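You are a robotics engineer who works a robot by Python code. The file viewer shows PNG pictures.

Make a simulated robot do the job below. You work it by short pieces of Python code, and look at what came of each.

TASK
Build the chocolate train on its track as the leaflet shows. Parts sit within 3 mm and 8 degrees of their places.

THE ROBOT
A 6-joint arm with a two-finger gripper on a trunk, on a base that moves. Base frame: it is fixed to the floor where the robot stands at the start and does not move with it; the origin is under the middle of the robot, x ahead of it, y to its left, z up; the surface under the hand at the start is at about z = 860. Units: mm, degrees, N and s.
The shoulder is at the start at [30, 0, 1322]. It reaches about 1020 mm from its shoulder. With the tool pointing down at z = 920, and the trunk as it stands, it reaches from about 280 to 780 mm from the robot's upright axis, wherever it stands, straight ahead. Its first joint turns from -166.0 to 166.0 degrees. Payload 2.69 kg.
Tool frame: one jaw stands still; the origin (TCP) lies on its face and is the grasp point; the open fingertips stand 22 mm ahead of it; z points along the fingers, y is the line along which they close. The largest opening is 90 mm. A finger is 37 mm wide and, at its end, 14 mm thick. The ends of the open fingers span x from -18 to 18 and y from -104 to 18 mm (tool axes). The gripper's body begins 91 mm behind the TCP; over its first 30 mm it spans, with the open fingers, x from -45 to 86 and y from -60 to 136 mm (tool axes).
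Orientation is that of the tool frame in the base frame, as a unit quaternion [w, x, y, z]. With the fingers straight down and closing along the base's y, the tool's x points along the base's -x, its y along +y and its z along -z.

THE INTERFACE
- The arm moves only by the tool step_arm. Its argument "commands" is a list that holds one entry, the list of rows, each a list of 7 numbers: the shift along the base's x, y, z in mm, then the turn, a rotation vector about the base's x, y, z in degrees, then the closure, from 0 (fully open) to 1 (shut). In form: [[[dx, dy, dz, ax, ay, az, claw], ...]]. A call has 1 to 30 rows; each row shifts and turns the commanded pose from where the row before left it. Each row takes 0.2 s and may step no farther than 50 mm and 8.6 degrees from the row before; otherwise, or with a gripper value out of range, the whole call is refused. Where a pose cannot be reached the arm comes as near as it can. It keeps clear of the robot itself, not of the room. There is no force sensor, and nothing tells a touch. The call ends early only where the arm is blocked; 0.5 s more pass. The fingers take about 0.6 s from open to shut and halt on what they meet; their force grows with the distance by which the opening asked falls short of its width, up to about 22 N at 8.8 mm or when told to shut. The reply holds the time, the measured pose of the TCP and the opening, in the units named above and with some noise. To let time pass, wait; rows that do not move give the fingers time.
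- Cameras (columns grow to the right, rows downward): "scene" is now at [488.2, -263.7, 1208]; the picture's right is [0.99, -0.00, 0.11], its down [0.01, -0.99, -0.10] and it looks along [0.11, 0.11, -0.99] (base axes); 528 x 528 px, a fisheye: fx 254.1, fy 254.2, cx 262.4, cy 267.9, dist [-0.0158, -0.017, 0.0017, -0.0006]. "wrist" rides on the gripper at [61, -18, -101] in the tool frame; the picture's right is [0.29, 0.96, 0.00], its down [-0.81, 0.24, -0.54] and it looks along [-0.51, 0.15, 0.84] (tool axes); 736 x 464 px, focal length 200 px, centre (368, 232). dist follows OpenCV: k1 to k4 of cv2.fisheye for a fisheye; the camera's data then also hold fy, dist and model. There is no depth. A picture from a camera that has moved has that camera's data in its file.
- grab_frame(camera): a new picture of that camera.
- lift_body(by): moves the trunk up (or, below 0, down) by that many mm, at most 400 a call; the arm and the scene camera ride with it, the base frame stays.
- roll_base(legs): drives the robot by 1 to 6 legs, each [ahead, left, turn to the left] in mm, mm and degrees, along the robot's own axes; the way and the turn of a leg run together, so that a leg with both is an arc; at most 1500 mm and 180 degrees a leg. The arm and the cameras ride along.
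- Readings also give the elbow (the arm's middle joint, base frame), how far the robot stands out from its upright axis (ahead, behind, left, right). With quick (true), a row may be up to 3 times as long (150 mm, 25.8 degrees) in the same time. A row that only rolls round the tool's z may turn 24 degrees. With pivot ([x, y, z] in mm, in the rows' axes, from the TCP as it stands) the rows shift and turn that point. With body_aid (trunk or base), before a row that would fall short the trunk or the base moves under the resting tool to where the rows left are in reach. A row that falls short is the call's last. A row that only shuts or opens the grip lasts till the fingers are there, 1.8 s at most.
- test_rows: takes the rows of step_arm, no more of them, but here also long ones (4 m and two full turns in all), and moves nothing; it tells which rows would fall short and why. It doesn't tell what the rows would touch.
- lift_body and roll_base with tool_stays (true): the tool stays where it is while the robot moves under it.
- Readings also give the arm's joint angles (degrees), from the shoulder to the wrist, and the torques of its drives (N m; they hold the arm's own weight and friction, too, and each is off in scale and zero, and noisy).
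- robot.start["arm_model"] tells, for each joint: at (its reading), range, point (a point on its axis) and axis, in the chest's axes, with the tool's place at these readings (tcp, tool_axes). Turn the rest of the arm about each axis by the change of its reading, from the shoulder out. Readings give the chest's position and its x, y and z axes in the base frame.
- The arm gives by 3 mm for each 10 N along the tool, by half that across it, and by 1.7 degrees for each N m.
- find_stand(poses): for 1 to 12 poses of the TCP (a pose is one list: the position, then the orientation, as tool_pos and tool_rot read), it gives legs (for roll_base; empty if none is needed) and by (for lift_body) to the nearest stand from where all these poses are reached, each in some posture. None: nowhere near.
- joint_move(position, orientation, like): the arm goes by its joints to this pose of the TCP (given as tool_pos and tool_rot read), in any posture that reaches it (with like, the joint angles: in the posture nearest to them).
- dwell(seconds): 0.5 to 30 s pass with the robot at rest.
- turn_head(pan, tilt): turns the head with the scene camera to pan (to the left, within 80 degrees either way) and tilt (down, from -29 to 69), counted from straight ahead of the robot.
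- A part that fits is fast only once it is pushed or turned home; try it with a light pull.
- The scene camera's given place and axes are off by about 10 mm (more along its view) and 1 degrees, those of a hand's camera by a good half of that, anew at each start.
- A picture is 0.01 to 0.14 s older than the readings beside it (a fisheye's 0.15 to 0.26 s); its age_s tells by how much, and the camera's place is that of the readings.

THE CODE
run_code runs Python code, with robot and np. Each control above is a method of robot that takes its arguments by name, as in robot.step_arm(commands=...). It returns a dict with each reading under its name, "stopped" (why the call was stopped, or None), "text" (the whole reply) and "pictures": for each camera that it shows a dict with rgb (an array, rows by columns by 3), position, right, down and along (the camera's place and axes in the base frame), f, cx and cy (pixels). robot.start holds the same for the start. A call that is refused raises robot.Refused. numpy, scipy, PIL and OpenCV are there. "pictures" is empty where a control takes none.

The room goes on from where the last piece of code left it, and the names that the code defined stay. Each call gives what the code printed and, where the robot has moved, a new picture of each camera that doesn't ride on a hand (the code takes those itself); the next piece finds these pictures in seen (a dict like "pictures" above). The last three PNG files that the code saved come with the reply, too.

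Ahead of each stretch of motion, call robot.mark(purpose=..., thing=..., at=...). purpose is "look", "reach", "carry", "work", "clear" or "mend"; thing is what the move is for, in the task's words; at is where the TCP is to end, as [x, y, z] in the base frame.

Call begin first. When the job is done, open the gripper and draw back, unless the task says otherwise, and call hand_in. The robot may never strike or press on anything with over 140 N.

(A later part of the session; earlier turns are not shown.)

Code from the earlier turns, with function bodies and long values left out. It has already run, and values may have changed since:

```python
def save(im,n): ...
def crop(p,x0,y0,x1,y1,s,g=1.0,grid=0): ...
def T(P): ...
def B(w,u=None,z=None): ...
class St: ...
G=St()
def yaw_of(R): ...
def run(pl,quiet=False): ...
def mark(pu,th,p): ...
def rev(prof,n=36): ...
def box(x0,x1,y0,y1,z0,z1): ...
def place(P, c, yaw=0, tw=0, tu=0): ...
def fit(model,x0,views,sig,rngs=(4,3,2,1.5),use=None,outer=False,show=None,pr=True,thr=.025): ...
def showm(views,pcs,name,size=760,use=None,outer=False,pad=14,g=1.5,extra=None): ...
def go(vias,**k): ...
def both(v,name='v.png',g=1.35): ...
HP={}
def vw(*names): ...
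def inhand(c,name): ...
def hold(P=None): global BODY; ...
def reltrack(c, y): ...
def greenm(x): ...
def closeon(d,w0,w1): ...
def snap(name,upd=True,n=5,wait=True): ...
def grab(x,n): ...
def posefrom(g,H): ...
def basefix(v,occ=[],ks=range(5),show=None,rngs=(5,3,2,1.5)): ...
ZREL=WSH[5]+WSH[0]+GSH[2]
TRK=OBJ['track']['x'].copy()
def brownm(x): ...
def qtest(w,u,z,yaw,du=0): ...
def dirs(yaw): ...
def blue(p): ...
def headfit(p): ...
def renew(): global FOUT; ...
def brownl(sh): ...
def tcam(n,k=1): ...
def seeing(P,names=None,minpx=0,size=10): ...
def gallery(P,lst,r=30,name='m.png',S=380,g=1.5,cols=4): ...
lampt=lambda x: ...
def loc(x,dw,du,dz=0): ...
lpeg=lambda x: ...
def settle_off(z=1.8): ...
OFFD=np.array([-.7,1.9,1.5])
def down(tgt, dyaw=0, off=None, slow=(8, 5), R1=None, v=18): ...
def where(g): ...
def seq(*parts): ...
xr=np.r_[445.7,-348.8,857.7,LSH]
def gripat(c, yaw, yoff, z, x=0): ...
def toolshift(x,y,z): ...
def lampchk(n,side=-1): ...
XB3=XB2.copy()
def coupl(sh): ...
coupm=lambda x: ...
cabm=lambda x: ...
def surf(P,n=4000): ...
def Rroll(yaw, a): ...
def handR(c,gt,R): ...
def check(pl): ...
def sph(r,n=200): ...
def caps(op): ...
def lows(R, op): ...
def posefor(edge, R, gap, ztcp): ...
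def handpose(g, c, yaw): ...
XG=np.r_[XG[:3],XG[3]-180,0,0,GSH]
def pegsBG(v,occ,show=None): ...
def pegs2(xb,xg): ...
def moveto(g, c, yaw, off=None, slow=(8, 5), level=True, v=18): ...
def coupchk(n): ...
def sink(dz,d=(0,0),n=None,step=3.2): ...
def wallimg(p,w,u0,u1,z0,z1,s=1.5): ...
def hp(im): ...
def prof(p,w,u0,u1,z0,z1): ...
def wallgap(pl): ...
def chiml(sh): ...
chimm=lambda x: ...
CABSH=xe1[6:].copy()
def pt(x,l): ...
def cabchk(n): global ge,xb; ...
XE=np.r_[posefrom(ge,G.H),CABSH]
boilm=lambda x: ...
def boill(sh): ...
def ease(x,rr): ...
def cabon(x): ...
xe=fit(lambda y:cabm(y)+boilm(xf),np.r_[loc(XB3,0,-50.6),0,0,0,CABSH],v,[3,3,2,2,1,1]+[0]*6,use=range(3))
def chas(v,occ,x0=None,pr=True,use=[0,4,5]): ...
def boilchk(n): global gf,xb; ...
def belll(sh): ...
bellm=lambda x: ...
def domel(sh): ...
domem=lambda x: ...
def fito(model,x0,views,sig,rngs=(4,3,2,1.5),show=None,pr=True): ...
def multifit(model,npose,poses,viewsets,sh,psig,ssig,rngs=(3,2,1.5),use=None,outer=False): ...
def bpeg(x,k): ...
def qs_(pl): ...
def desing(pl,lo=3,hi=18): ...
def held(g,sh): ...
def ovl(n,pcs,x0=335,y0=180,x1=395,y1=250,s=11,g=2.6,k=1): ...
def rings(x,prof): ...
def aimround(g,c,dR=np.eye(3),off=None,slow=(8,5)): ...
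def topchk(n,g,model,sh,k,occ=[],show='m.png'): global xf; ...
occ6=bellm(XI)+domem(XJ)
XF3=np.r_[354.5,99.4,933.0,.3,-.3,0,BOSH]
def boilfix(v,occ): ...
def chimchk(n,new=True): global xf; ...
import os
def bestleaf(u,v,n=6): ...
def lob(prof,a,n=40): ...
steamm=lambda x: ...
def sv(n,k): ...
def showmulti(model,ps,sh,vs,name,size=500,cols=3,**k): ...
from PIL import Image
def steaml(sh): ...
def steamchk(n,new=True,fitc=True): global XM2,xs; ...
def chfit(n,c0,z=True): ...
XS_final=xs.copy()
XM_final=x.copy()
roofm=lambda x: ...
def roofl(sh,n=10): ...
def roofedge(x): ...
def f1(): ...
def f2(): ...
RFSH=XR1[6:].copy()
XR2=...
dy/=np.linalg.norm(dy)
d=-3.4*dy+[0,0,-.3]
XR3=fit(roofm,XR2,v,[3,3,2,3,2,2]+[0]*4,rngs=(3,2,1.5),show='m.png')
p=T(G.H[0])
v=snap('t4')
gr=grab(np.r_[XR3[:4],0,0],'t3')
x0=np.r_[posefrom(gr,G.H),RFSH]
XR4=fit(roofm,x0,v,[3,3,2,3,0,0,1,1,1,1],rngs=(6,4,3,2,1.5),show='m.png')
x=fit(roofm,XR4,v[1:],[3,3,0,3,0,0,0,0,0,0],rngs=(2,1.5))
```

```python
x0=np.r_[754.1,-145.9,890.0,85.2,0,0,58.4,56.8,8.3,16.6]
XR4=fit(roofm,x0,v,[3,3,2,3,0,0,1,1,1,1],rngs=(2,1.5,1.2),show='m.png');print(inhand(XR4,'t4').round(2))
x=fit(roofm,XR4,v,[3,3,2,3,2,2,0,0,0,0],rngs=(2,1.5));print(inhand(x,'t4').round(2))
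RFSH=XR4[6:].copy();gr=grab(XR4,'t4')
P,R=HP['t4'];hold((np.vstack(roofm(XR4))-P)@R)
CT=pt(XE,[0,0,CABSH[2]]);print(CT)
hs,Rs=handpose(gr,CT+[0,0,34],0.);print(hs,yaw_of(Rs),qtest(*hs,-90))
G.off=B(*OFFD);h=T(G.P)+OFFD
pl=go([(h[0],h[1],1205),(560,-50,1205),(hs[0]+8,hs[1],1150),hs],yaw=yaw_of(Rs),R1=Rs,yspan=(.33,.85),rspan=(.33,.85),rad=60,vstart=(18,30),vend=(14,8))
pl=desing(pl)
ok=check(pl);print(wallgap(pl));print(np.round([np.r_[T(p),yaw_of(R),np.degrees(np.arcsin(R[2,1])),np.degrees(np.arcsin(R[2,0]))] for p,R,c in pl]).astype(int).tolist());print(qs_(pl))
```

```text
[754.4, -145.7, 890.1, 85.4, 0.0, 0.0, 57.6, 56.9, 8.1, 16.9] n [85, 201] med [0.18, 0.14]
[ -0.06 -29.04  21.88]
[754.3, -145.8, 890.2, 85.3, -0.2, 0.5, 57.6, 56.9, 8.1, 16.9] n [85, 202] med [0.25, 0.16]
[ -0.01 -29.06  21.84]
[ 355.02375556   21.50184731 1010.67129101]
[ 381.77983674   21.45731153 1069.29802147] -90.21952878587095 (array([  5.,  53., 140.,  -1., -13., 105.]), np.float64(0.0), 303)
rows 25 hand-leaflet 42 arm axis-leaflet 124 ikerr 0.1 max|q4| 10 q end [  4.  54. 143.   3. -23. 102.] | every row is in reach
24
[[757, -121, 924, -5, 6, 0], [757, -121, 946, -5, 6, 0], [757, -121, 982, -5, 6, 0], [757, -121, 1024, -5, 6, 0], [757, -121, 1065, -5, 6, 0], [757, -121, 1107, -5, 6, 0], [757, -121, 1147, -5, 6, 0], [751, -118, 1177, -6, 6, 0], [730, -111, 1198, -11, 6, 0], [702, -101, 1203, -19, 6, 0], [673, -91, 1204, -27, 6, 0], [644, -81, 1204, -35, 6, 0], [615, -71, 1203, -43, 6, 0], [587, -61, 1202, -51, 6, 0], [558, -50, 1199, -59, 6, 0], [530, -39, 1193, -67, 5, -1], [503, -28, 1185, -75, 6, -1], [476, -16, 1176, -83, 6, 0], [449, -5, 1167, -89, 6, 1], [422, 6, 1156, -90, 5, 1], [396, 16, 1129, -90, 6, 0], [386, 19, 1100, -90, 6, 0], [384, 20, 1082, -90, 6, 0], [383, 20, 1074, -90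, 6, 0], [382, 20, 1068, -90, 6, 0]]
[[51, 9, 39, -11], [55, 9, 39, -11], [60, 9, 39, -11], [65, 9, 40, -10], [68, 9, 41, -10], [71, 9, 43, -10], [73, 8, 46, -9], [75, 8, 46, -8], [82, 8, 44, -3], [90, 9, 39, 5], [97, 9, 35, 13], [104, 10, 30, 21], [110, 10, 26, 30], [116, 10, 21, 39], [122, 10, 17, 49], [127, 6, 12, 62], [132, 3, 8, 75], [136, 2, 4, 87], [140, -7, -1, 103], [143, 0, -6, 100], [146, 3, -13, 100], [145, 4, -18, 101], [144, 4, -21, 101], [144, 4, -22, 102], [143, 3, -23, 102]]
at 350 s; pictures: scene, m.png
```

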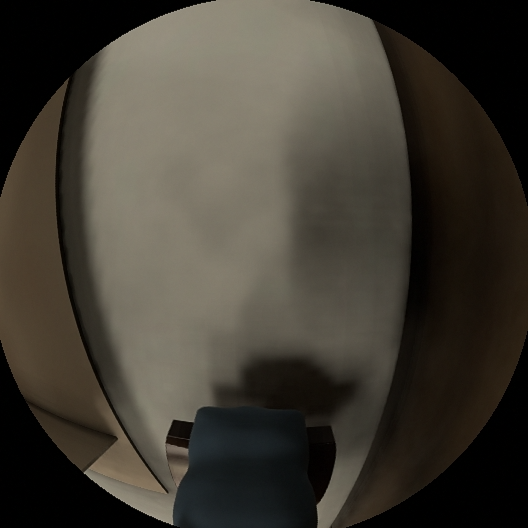

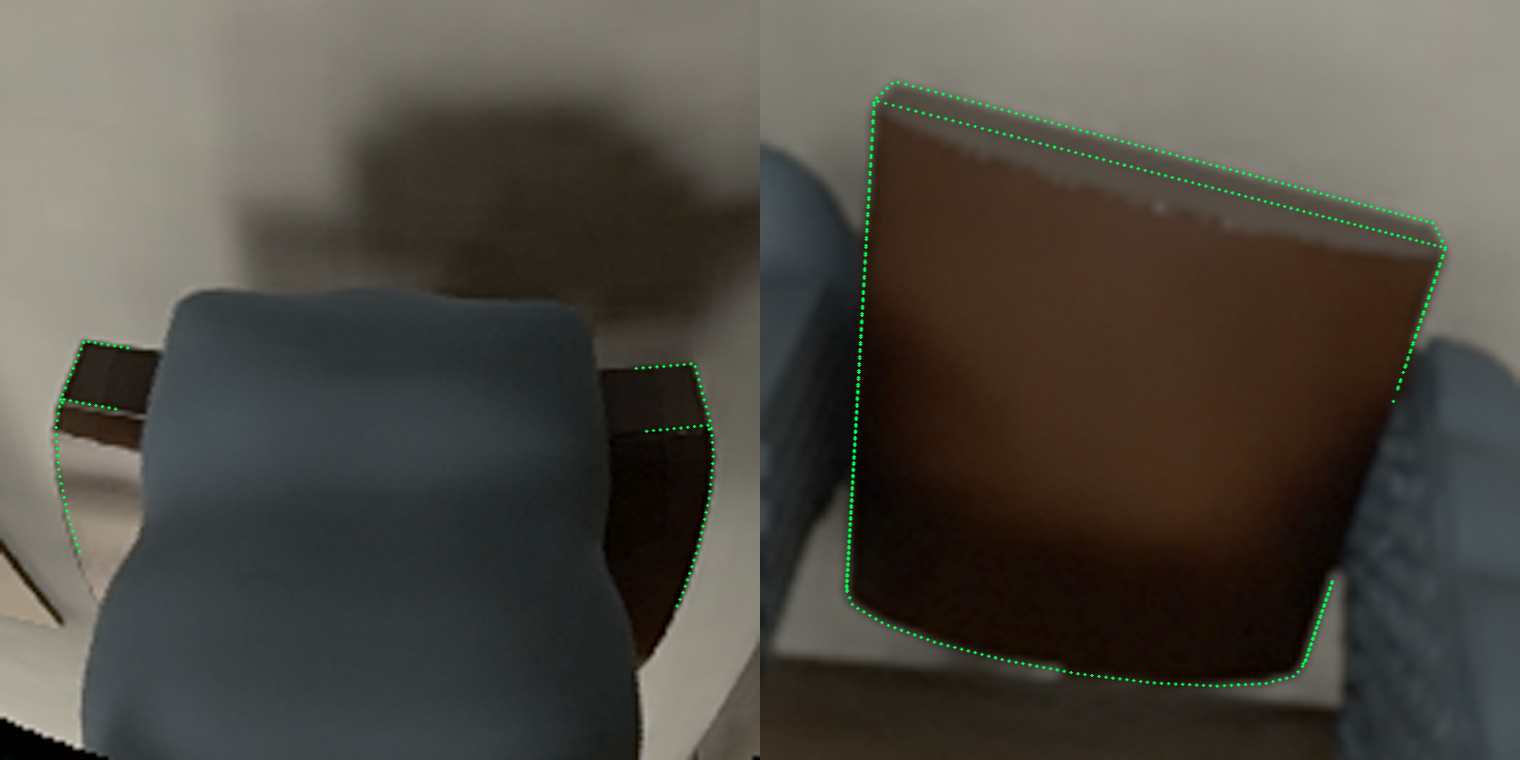

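```python
pl=go([(h[0],h[1],1205),(570,-50,1205),(hs[0]+50,hs[1]-8,1145),(hs[0]+3,hs[1],1088),hs],yaw=yaw_of(Rs),R1=Rs,yspan=(.33,.83),rspan=(.33,.83),rad=60,vstart=(18,30),vend=(14,8))
pl=desing(pl);ok=check(pl);Q=np.array(qs_(pl));print(Q[-10:].tolist(),[T(p).round().tolist() for p,R,c in pl[-10:]])
if ok and Q[:,0].max()<=145:
    mark('carry','roof',hs);run(pl)
    v=snap('t5');both(v)
```

```text
rows 25 hand-leaflet 42 arm axis-leaflet 125 ikerr 0.0 max|q4| 10 q end [  4.  54. 143.   3. -23. 102.] | every row is in reach
[[124, 6, 14, 64], [128, 3, 10, 77], [132, 1, 5, 89], [136, 5, 1, 91], [139, -1, -4, 100], [142, 3, -11, 99], [144, 4, -17, 100], [144, 4, -20, 101], [144, 4, -22, 102], [143, 3, -23, 102]] [[546.0, -40.0, 1191.0], [521.0, -29.0, 1182.0], [497.0, -18.0, 1171.0], [472.0, -7.0, 1160.0], [447.0, 4.0, 1147.0], [416.0, 14.0, 1123.0], [396.0, 18.0, 1098.0], [387.0, 19.0, 1082.0], [384.0, 19.0, 1074.0], [382.0, 20.0, 1068.0]]
t 356.4 cmd [ 382.5   19.6 1067.8] meas-cmd [-0.9 -0.5 -0.2] rot [ 0.38  0.43 -0.07] grip 57.2 q [4.1, 53.7, 0.0, 143.5, 2.6, -22.6, 102.4] tq [-2.32, -22.79, 2.06, 3.52, 0.38, -0.06, -0.4] chest [40.8, -77.3, 1466.8]
t5 hand [ 381.8   21.4 1069. ] off [-0.7  1.9  1.2] yaw -90.30 tilt [ 0.6  -5.35] spread 1.2 head [ 0.1  -0.68] 50
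at 357 s; pictures: scene, v.png
```

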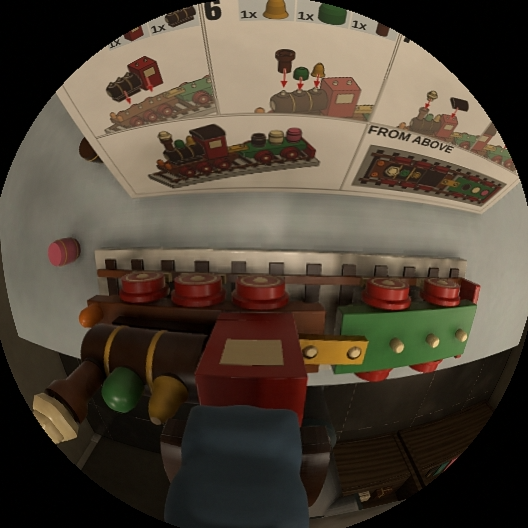

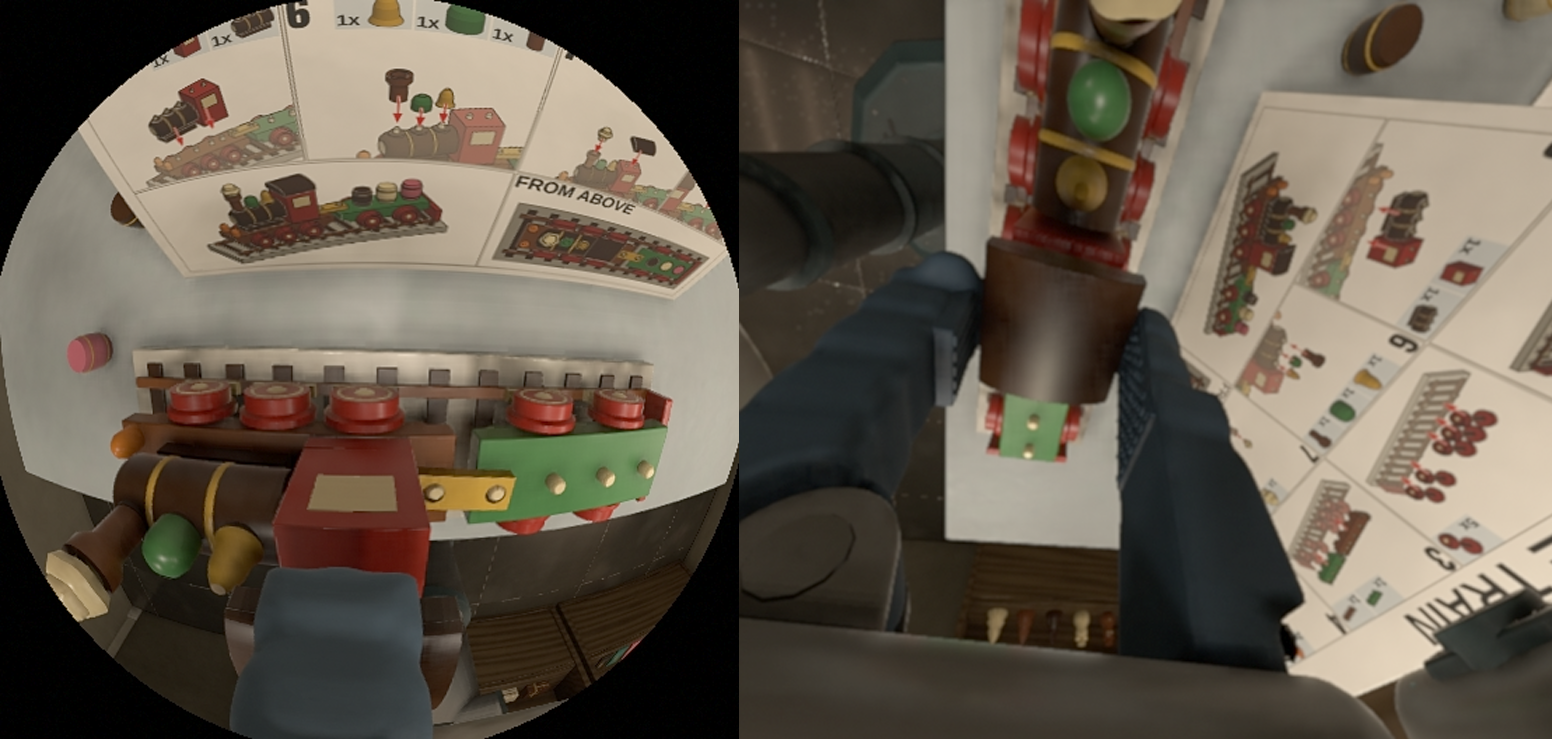

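```python
def cab2(x):
    L,W,H=x[6:9];return cabm(x)+[place(box(-W/2-.02,W/2+.02,-L/2-.02,L/2+.02,H+.35,H+.4),x[:3],x[3],x[4],x[5])]
def roofchk(n,new=True,x0=None):
    global xr,xe,ytr
    v=snap(n) if new else vw(n)
    xr=np.r_[posefrom(gr,G.H),RFSH];oc=roofm(xr)
    x=fit(roofm,xr,v,[2,2,0,1,0,0]+[0]*4,rngs=(1.5,1.2),pr=False);print('roof in hand',inhand(x,n).round(2),'pose',xr[:6].round(1))
    tops=chimm(XM_final)+occ6+steamm(XS_final)
    ytr=basefix(v,occ=brownm(XB3)+cabm(XE)+boilm(XF3)+greenm(XG)+tops+oc,rngs=(3,2,1.5))
    x0=np.r_[XE[:2]+[.3,0],ytr[2]+ZREL+.6,XE[3],0,0,CABSH] if x0 is None else x0
    xe=fit(lambda z:cab2(z)+boilm(XF3)+occ6+oc,x0,v,[2,2,1,1,0,0]+[0]*6,rngs=(3,2,1.5),use=[0,3],pr=True)
    ct=pt(xe,[0,0,CABSH[2]]);print('cab top',ct.round(2),'err',(xr[:3]-ct).round(2),'dyaw %.2f'%(xr[3]-xe[3]),'cab vs track',reltrack(xe,ytr).round(2),'grip',G.r['grip_width'])
    showm(v,cab2(xe)+oc+boilm(XF3)+occ6,'m.png',use=range(6),pad=12,g=1.9);return v
v=roofchk('t5',False)
```

```text
roof in hand [  0.08 -29.01  21.89] pose [ 354.9   21.8 1044.5   -0.     0.6    0.3]
track seen at [ 0.09  0.14  1.1  -0.02]
[355.2, 21.5, 934.1, 0.2, 0.0, 0.0, 52.9, 52.7, 78.1, 25.9, 4.0, 8.1] n [179, 41] med [0.24, 0.33]
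cab top [ 355.2    21.47 1012.21] err [-0.32  0.29 32.25] dyaw -0.22 cab vs track [ 1.33 21.34 44.26] grip 57.2
at 357 s; pictures: m.png
```

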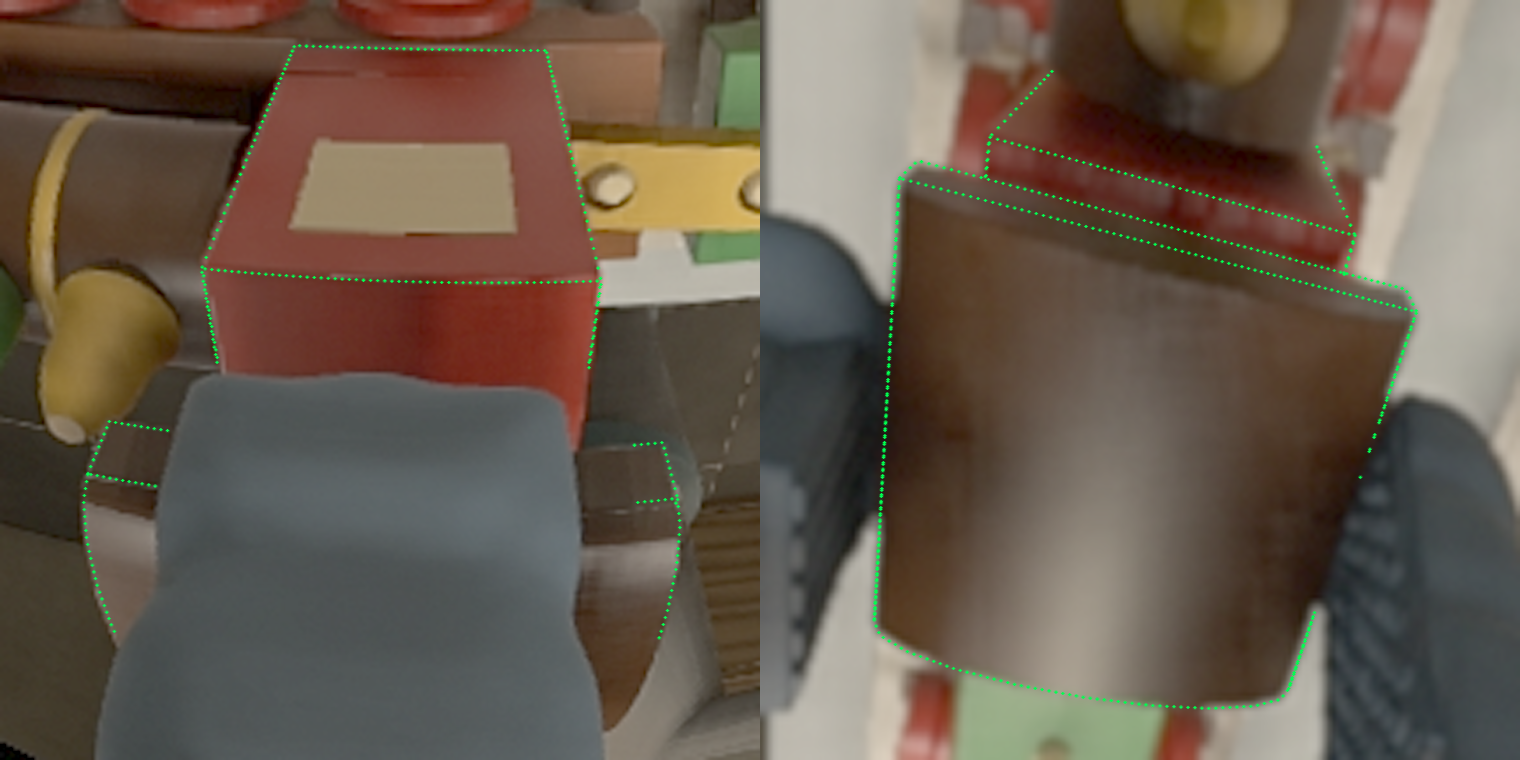

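```python
ct=pt(xe,[0,0,CABSH[2]]);pl=moveto(gr,ct+[-.2,0,11],xe[3]-.2,off=(-.4,1.6,1.2));print(np.round([np.r_[T(p),yaw_of(R)] for p,R,c in pl],1).tolist())
if check(pl):
    mark('carry','roof',T(pl[-1][0]+G.off));run(pl);v=roofchk('t6',x0=xe)
```

```text
[[382.4, 19.6, 1062.8, -90.2], [382.3, 19.7, 1055.0, -90.1], [382.2, 19.8, 1050.5, -90.1], [382.2, 19.8, 1046.6, -90.1]]
rows 4 hand-leaflet 91 arm axis-leaflet 309 ikerr 0.0 max|q4| 5 q end [  4.  58. 141.   5. -25. 101.] | every row is in reach
t 358.1 cmd [ 382.2   19.8 1046.6] meas-cmd [-1.5  1.6  1.4] rot [0.14 0.32 0.02] grip 57.2 q [3.2, 57.5, 0.0, 142.0, 4.6, -25.1, 101.4] tq [-1.67, -22.22, 2.4, 3.65, 0.21, -0.1, -0.41] chest [40.9, -77.2, 1466.8]
t6 hand [ 381.5   21.4 1047.8] off [-0.7  1.6  1.1] yaw -90.24 tilt [-0.22 -5.73] spread 1.4 head [ 0.09 -0.65] 45
roof in hand [  0.07 -28.99  21.89] pose [ 354.8   21.4 1023.1   -0.    -0.2   -0.1]
track seen at [ 0.36  0.12  0.6  -0.01]
[356.0, 22.0, 934.2, -1.5, 0.0, 0.0, 52.9, 52.7, 78.1, 25.9, 4.0, 8.1] n [135, 44] med [0.19, 0.21]
cab top [ 356.04   22.   1012.29] err [-1.28 -0.59 10.81] dyaw 1.47 cab vs track [ 1.86 21.89 44.84] grip 57.2
at 359 s; pictures: scene, m.png
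```

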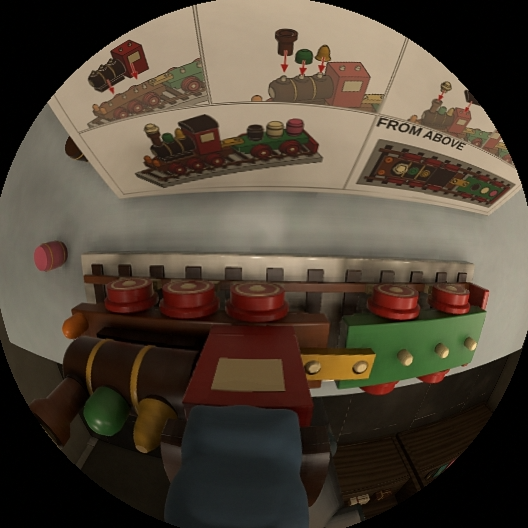

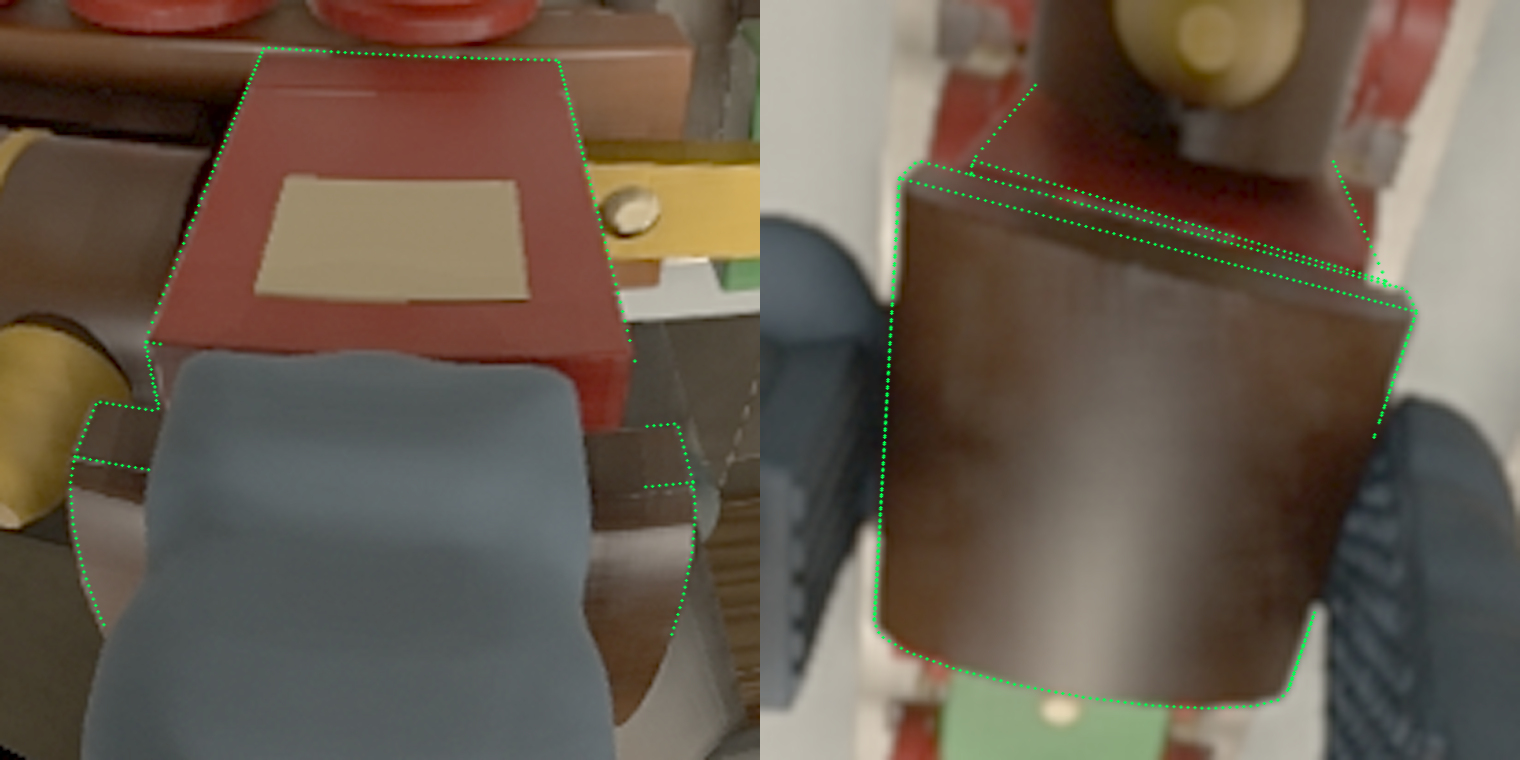

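```python
XE5=np.r_[355.2,21.47,934.1,.2,0,0,CABSH]
def winm(x,wp): W=x[7];return [place(box(W/2+.36,W/2+.4,wp[0],wp[1],wp[2],wp[3]),x[:3],x[3],x[4],x[5])]
v5=vw('t5');WP=fit(lambda z:winm(XE5,z),[-16,16,44,68],v5[:1],[5,5,5,5],rngs=(8,5,3,2,1.5))
def roofchk(n,new=True):
    global xr,xe,ytr
    v=snap(n) if new else vw(n)
    xr=np.r_[posefrom(gr,G.H),RFSH];oc=roofm(xr)
    x=fit(roofm,xr,v,[2,2,1,1,0,0]+[0]*4,rngs=(1.5,1.2),pr=False);print('roof in hand',inhand(x,n).round(2),'pose',xr[:6].round(1))
    tops=chimm(XM_final)+occ6+steamm(XS_final)
    ytr=basefix(v,occ=brownm(XB3)+cabm(XE)+boilm(XF3)+greenm(XG)+tops+oc,rngs=(3,2,1.5))
    x0=XE5.copy();x0[:3]+=ytr[:3]-TRK[:3]-[.09,.14,1.1];print('by track: err',(xr[:3]-pt(x0,[0,0,CABSH[2]])).round(2))
    m=lambda z:cab2(z)+winm(z,WP)+boilm(XF3)+occ6+oc
    xe=fit(m,x0,v[:1],[2,2,1,0,0,0]+[0]*6,rngs=(2,1.5),use=[0,3,4],pr=False)
    ct=pt(xe,[0,0,CABSH[2]]);print('cab top',ct.round(2),'err',(xr[:3]-ct).round(2),'dyaw %.2f'%(xr[3]-xe[3]),'cab vs track',reltrack(xe,ytr).round(2),'grip',G.r['grip_width'])
    showm(v,cab2(xe)+winm(xe,WP)+oc+boilm(XF3)+occ6,'m.png',use=range(7),pad=12,g=1.9);return v
v=roofchk('t6',False)
```

```text
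[-16.0, 16.0, 41.3, 67.4] n [85] med [0.19]
roof in hand [  0.14 -28.96  21.68] pose [ 354.8   21.4 1023.1   -0.    -0.2   -0.1]
track seen at [ 0.36  0.12  0.6  -0.01]
by track: err [-0.7  -0.03 11.37]
cab top [ 355.77   21.51 1012.12] err [-1.   -0.09 10.98] dyaw -0.24 cab vs track [ 1.59 21.4  44.67] grip 57.2
at 359 s; pictures: m.png
```

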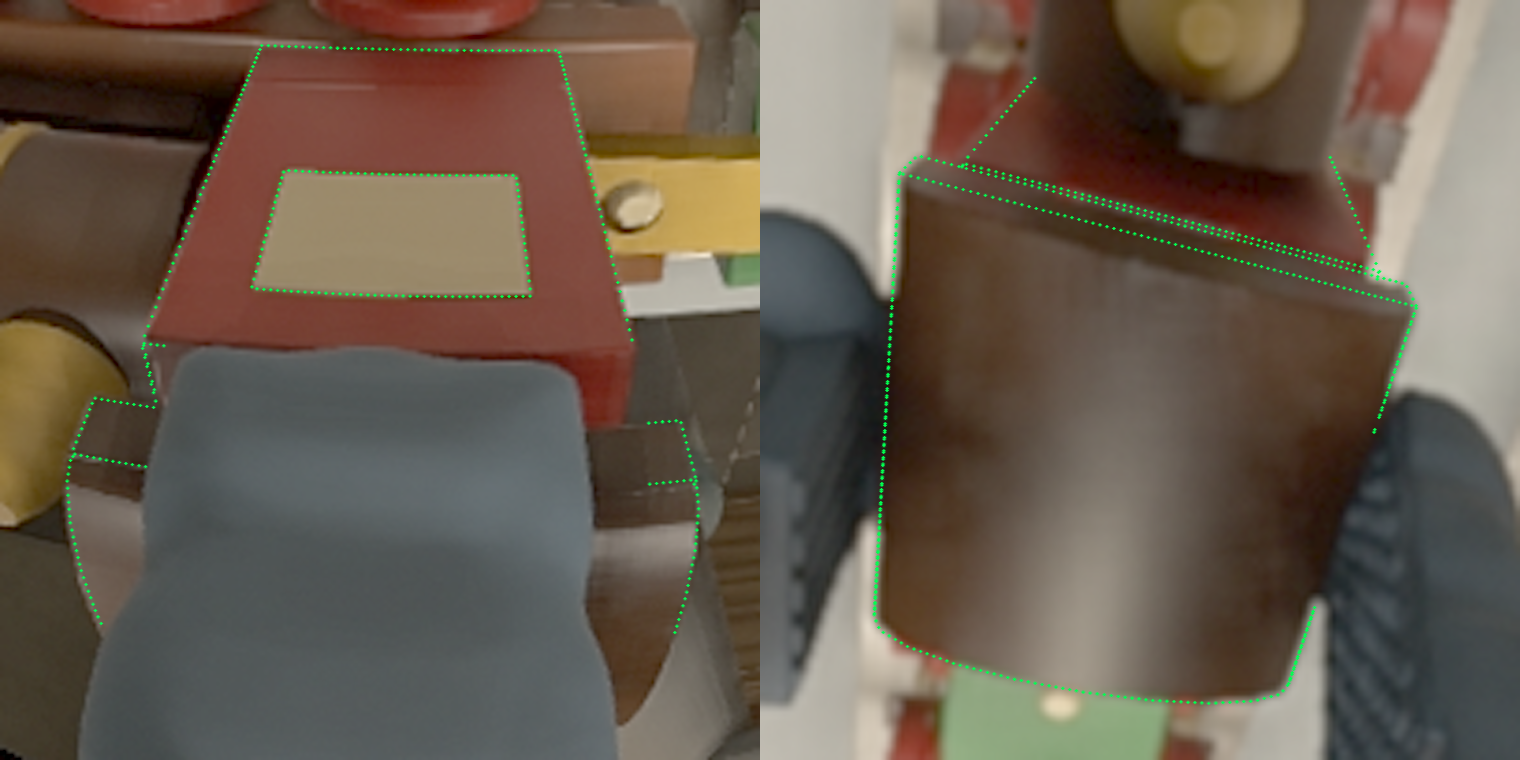

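```python
p=T(G.H[0]);mark('carry','roof',p+[.6,0,-6.5])
p0=G.P.copy();run([(p0+B(.6,0,-2.5),G.R,G.c),(p0+B(.6,0,-4.5),G.R,G.c),(p0+B(.6,0,-6.5),G.R,G.c)]);v=roofchk('t7')
```

```text
t 359.4 cmd [ 382.8   19.8 1040.1] meas-cmd [-0.3  2.   0.7] rot [0.14 0.32 0.02] grip 57.2 q [3.2, 58.4, 0.0, 141.4, 4.6, -25.4, 101.4] tq [-2.03, -23.25, 2.32, 3.75, 0.19, -0.09, -0.43] chest [40.9, -77.2, 1466.8]
t7 hand [ 383.1   22.  1041.6] off [0.4 2.2 1.5] yaw -90.15 tilt [-0.22 -5.74] spread 1.1 head [ 0.1  -0.65] 47
roof in hand [  0.11 -29.01  21.76] pose [ 356.4   21.9 1017.     0.    -0.2   -0.1]
track seen at [ 0.67  0.31 -0.07  0.05]
by track: err [0.62 0.29 5.91]
cab top [ 356.24   21.82 1011.34] err [0.16 0.11 5.61] dyaw -0.16 cab vs track [ 1.61 21.52 44.56] grip 57.2
at 360 s; pictures: scene, m.png
```

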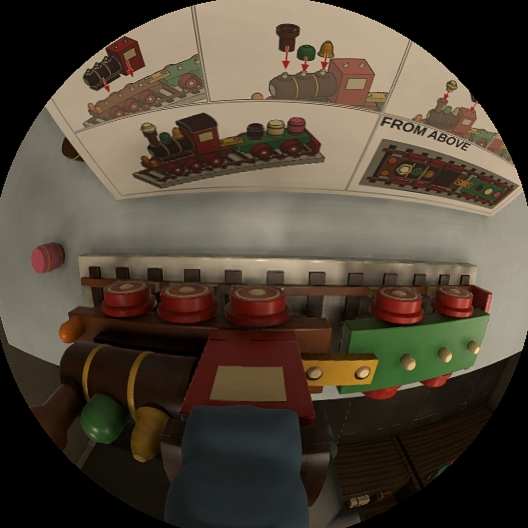

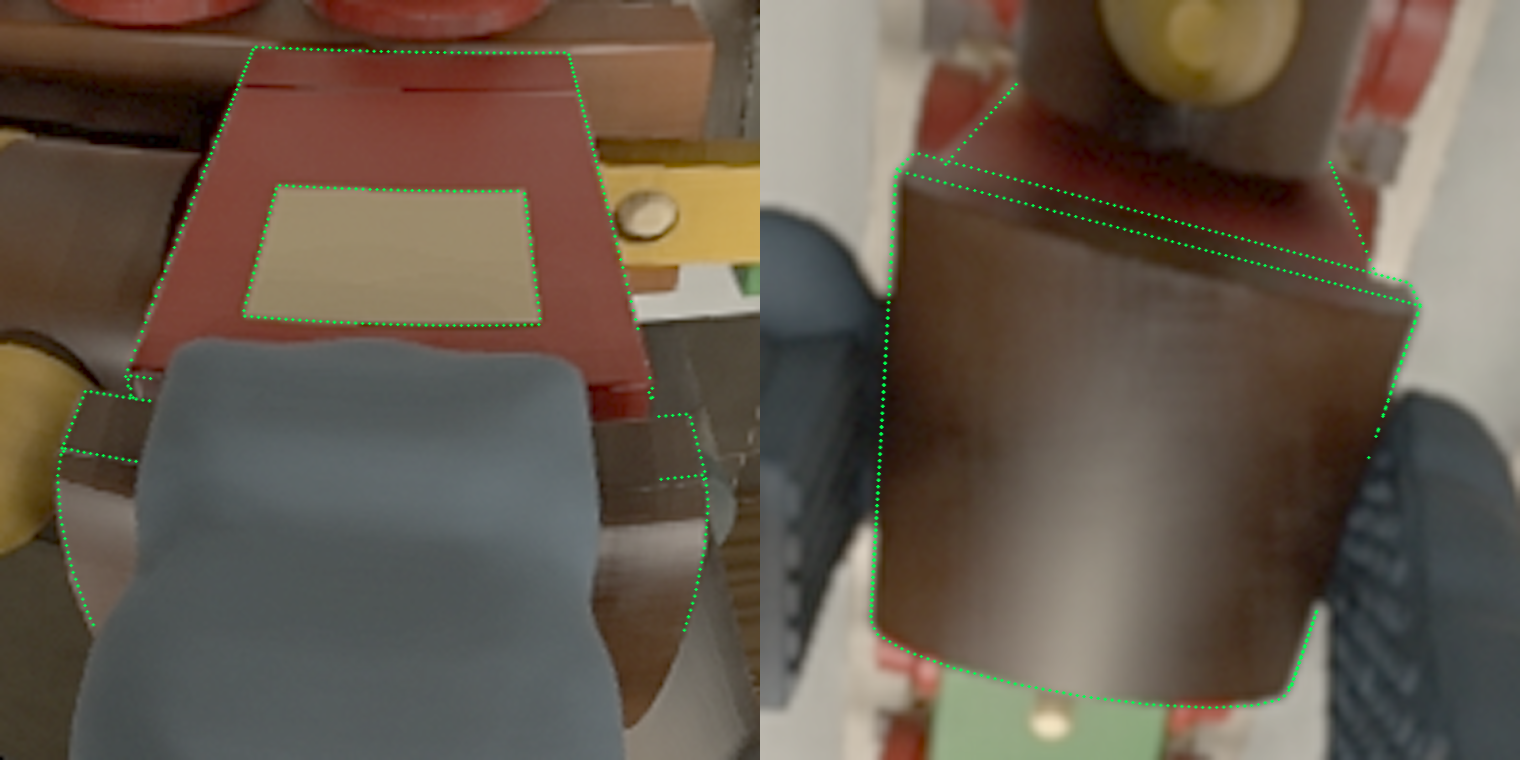

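```python
p=T(G.H[0]);mark('carry','roof',p+[-.4,-.1,-5.3]);sink(5.3,(-.4,-.1),n=2);v=roofchk('t8')
PB={'dark':(532,201,877),'cream':(629,258,877),'pink':(415,257,877)}
ims=[]
for k,P in PB.items():
    L=seeing(P);print(k,L[:14]);gallery(P,L[:16:2][:4]+L[8:40:8],r=30,name='tmp_.png',S=190,cols=8,g=1.8);ims.append(np.array(Image.open('tmp_.png'))[...,:3])
os.remove('tmp_.png');save(np.vstack(ims),'a.png')
```

```text
t 360.6 cmd [ 382.4   19.7 1034.8] meas-cmd [-0.2  2.2  0.8] rot [0.3  0.35 0.03] grip 57.2 q [3.3, 59.5, 0.0, 140.9, 4.4, -25.9, 101.5] tq [-1.38, -23.06, 2.28, 4.01, 0.3, -0.03, -0.41] chest [41.0, -77.0, 1466.8]
t8 hand [ 382.4   21.4 1036.4] off [0.1 1.6 1.5] yaw -90.14 tilt [-0.2  -5.68] spread 0.9 head [ 0.06 -0.65] 45
roof in hand [  0.15 -28.99  21.73] pose [ 355.7   21.3 1011.7    0.1   -0.2   -0.1]
track seen at [0.29 0.47 0.58 0.08]
by track: err [ 0.28 -0.5   0.02]
cab top [ 356.28   21.98 1012.5 ] err [-0.6  -0.68 -0.77] dyaw -0.14 cab vs track [ 1.94 21.52 45.07] grip 57.2
dark [(130, 'j3', 0), (135, 'j2', 0), (140, 'l7', 0), (145, 'l6', 0), (150, 'l5', 0), (158, 'j1', 0), (169, 'j3', 1), (170, 'j2', 1), (171, 'l11', 0), (172, 'l4', 0), (181, 'f7', 0), (185, 'l10', 0), (186, 'f6', 0), (192, 'f5', 0)]
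cream [(39, 'j3', 0), (41, 'j2', 0), (94, 'j1', 0), (154, 'j2', 1), (156, 'j3', 1), (158, 'i1', 0), (184, 'f2', 0), (191, 'f3', 0), (196, 'j1', 1), (197, 'r3', 0), (200, 'a1', 1), (203, 'a2', 1), (209, 'f1', 1), (211, '4', 0)]
pink [(104, 'b2', 0), (129, 'b1', 0), (149, 'l13', 0), (153, 'l12', 0), (153, 'l7', 0), (156, 'l11', 0), (158, 'l6', 0), (163, 'l5', 0), (172, 'l10', 0), (182, 'j3', 1), (183, 'l1', 0), (184, 'l4', 0), (185, 'j2', 1), (194, 'l7', 1)]
at 361 s; pictures: scene, m.png, a.png
```

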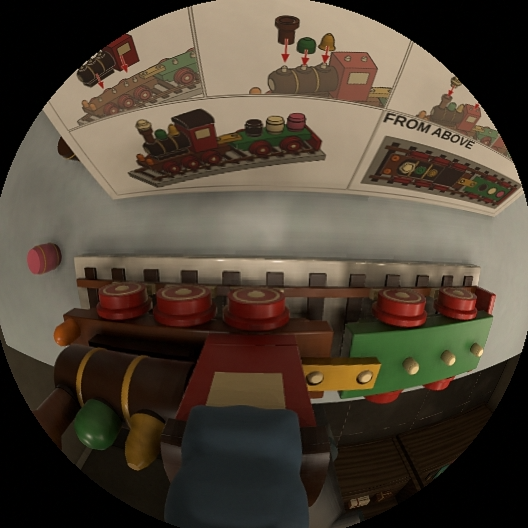

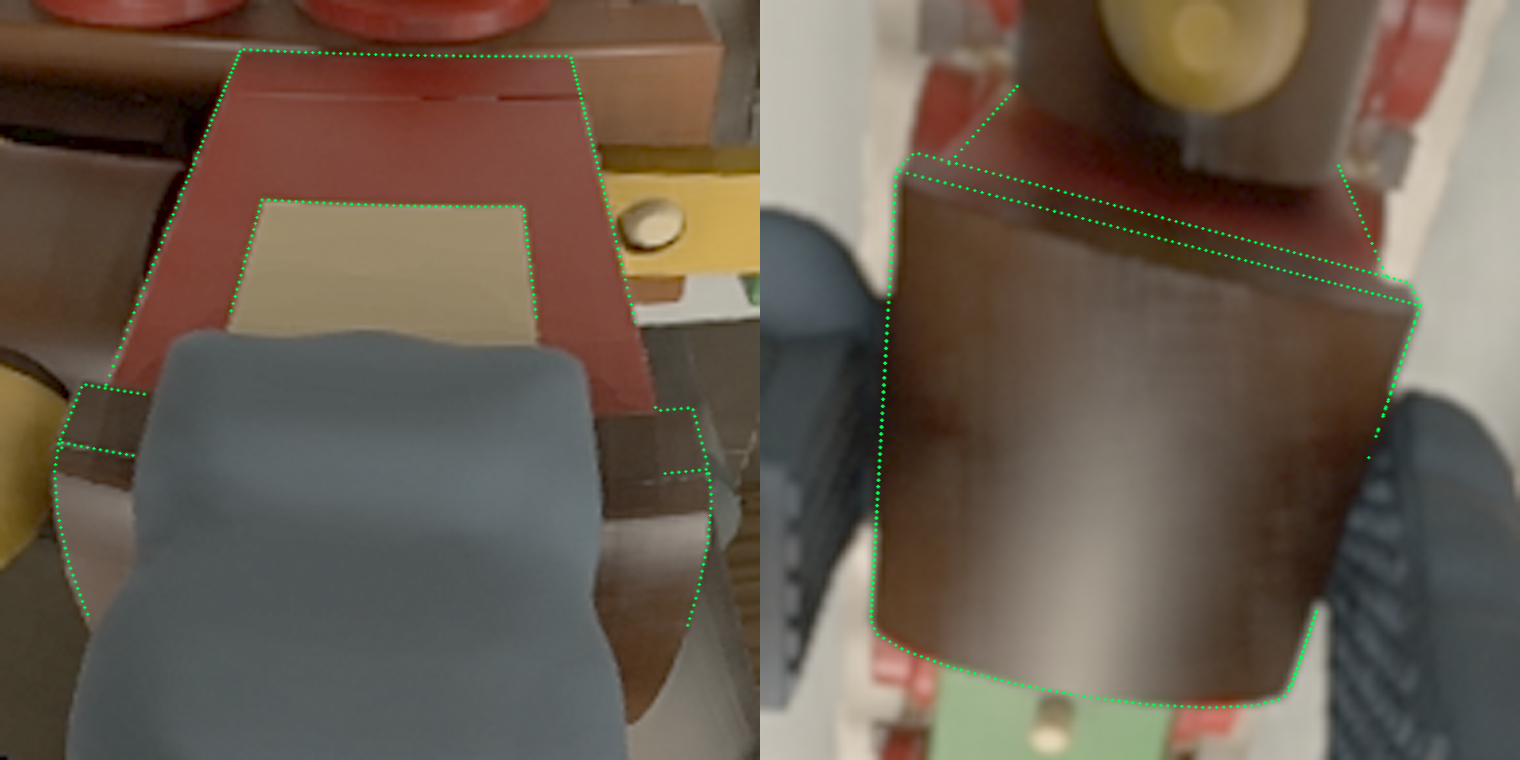

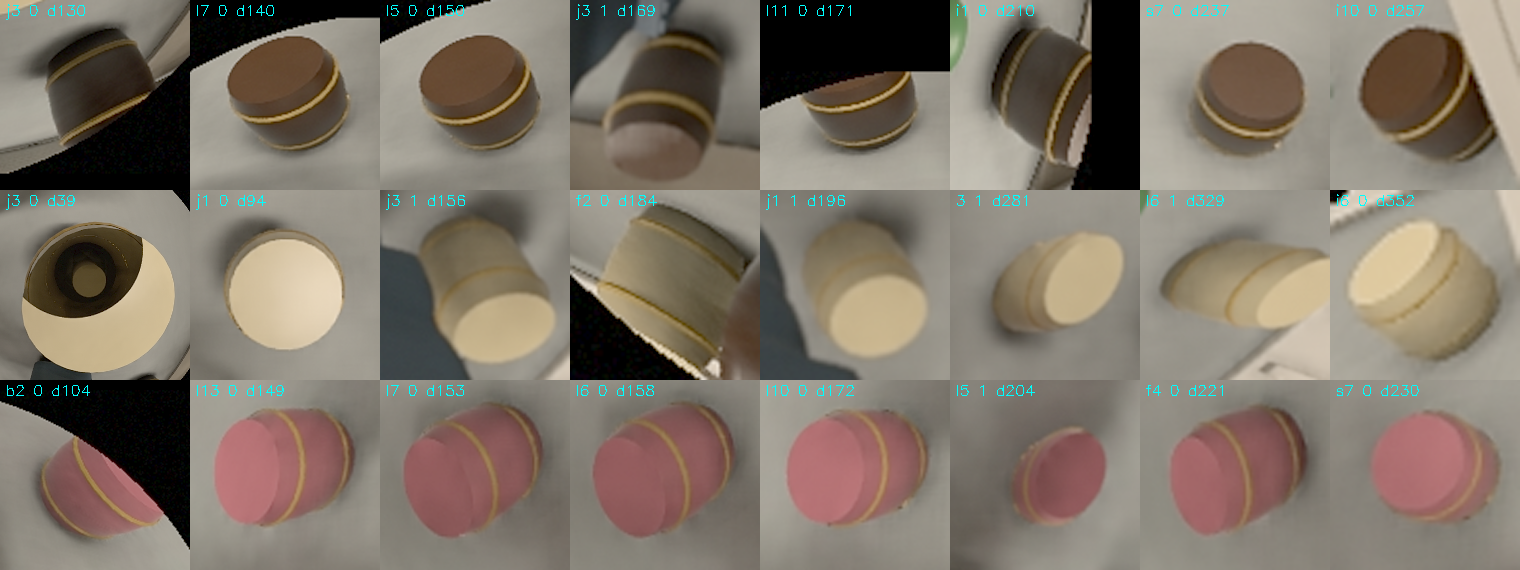

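```python
XR_final=xr.copy()
def barl(sh):
    r0,R,H=sh;t=np.linspace(0,1,7);return [rev([(r0+(R-r0)*np.sin(np.pi*a),H*a) for a in t],32),rev([(r0,H+.35),(r0,H+.4)],32)]
barm=lambda x:[place(P,x[:3],0,x[3],x[4]) for P in barl(x[5:])]
VB={'dark':[('l7',0),('l5',0),('s7',0),('j3',1),('m7',0),('m7',1)],'cream':[('j1',0),('j1',1),('3',1),('a1',1),('j3',1),('4',0)],'pink':[('l13',0),('l7',0),('f4',0),('s7',0),('m7',1),('b1',0)]}
XBR={};ims=[]
for k,P in PB.items():
    vs=[sv(*a) for a in VB[k]];s0=np.array([13,15.5,36.])
    x=fit(barm,np.r_[P[:2],858.5,0,0,s0],vs,[4,4,0,0,0,2,2,4],rngs=(6,4,3,2),pr=True)
    p0=[fit(barm,x,[v],[3,3,0,0,0,0,0,0],rngs=(3,2),pr=False)[:5] for v in vs]
    ps,sh=multifit(barm,5,p0,[[v] for v in vs],x[5:],[2,2,0,0,0],[2,2,3],rngs=(2,1.5))
    XBR[k]=np.r_[np.median(ps,0),sh];showmulti(barm,ps,sh,vs,'tmp2_.png',size=250,cols=6,pad=6,g=1.8);ims.append(np.array(Image.open('tmp2_.png'))[...,:3])
os.remove('tmp2_.png');save(np.vstack(ims),'a.png')
```

```text
[532.5, 199.2, 858.5, 0.0, 0.0, 13.6, 15.8, 36.7] n [126, 164, 107, 120, 114, 82] med [0.47, 0.19, 0.34, 0.13, 0.22, 0.35]
[[532.3, 199.6, 858.5, 0.0, 0.0], [532.3, 199.0, 858.5, 0.0, 0.0], [532.3, 198.6, 858.5, 0.0, 0.0], [532.8, 199.6, 858.5, 0.0, 0.0], [532.2, 198.9, 858.5, 0.0, 0.0], [532.1, 199.9, 858.5, 0.0, 0.0]] [13.53, 15.89, 37.06]
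[629.4, 258.8, 858.5, 0.0, 0.0, 13.7, 16.0, 37.0] n [284, 114, 130, 126, 142, 123] med [0.24, 0.11, 0.5, 0.26, 0.29, 0.86]
[[629.4, 258.9, 858.5, 0.0, 0.0], [629.3, 258.9, 858.5, 0.0, 0.0], [628.0, 259.1, 858.5, 0.0, 0.0], [629.8, 258.6, 858.5, 0.0, 0.0], [628.8, 258.6, 858.5, 0.0, 0.0], [627.6, 258.6, 858.5, 0.0, 0.0]] [13.63, 16.15, 37.25]
[418.5, 255.9, 858.5, 0.0, 0.0, 13.6, 16.2, 37.5] n [171, 151, 109, 111, 110, 204] med [0.34, 0.36, 0.27, 0.21, 0.24, 0.36]
[[418.6, 256.5, 858.5, 0.0, 0.0], [418.3, 256.7, 858.5, 0.0, 0.0], [418.1, 255.4, 858.5, 0.0, 0.0], [418.7, 255.5, 858.5, 0.0, 0.0], [418.8, 256.7, 858.5, 0.0, 0.0], [418.4, 255.5, 858.5, 0.0, 0.0]] [13.57, 16.14, 37.36]
at 361 s; pictures: a.png
```

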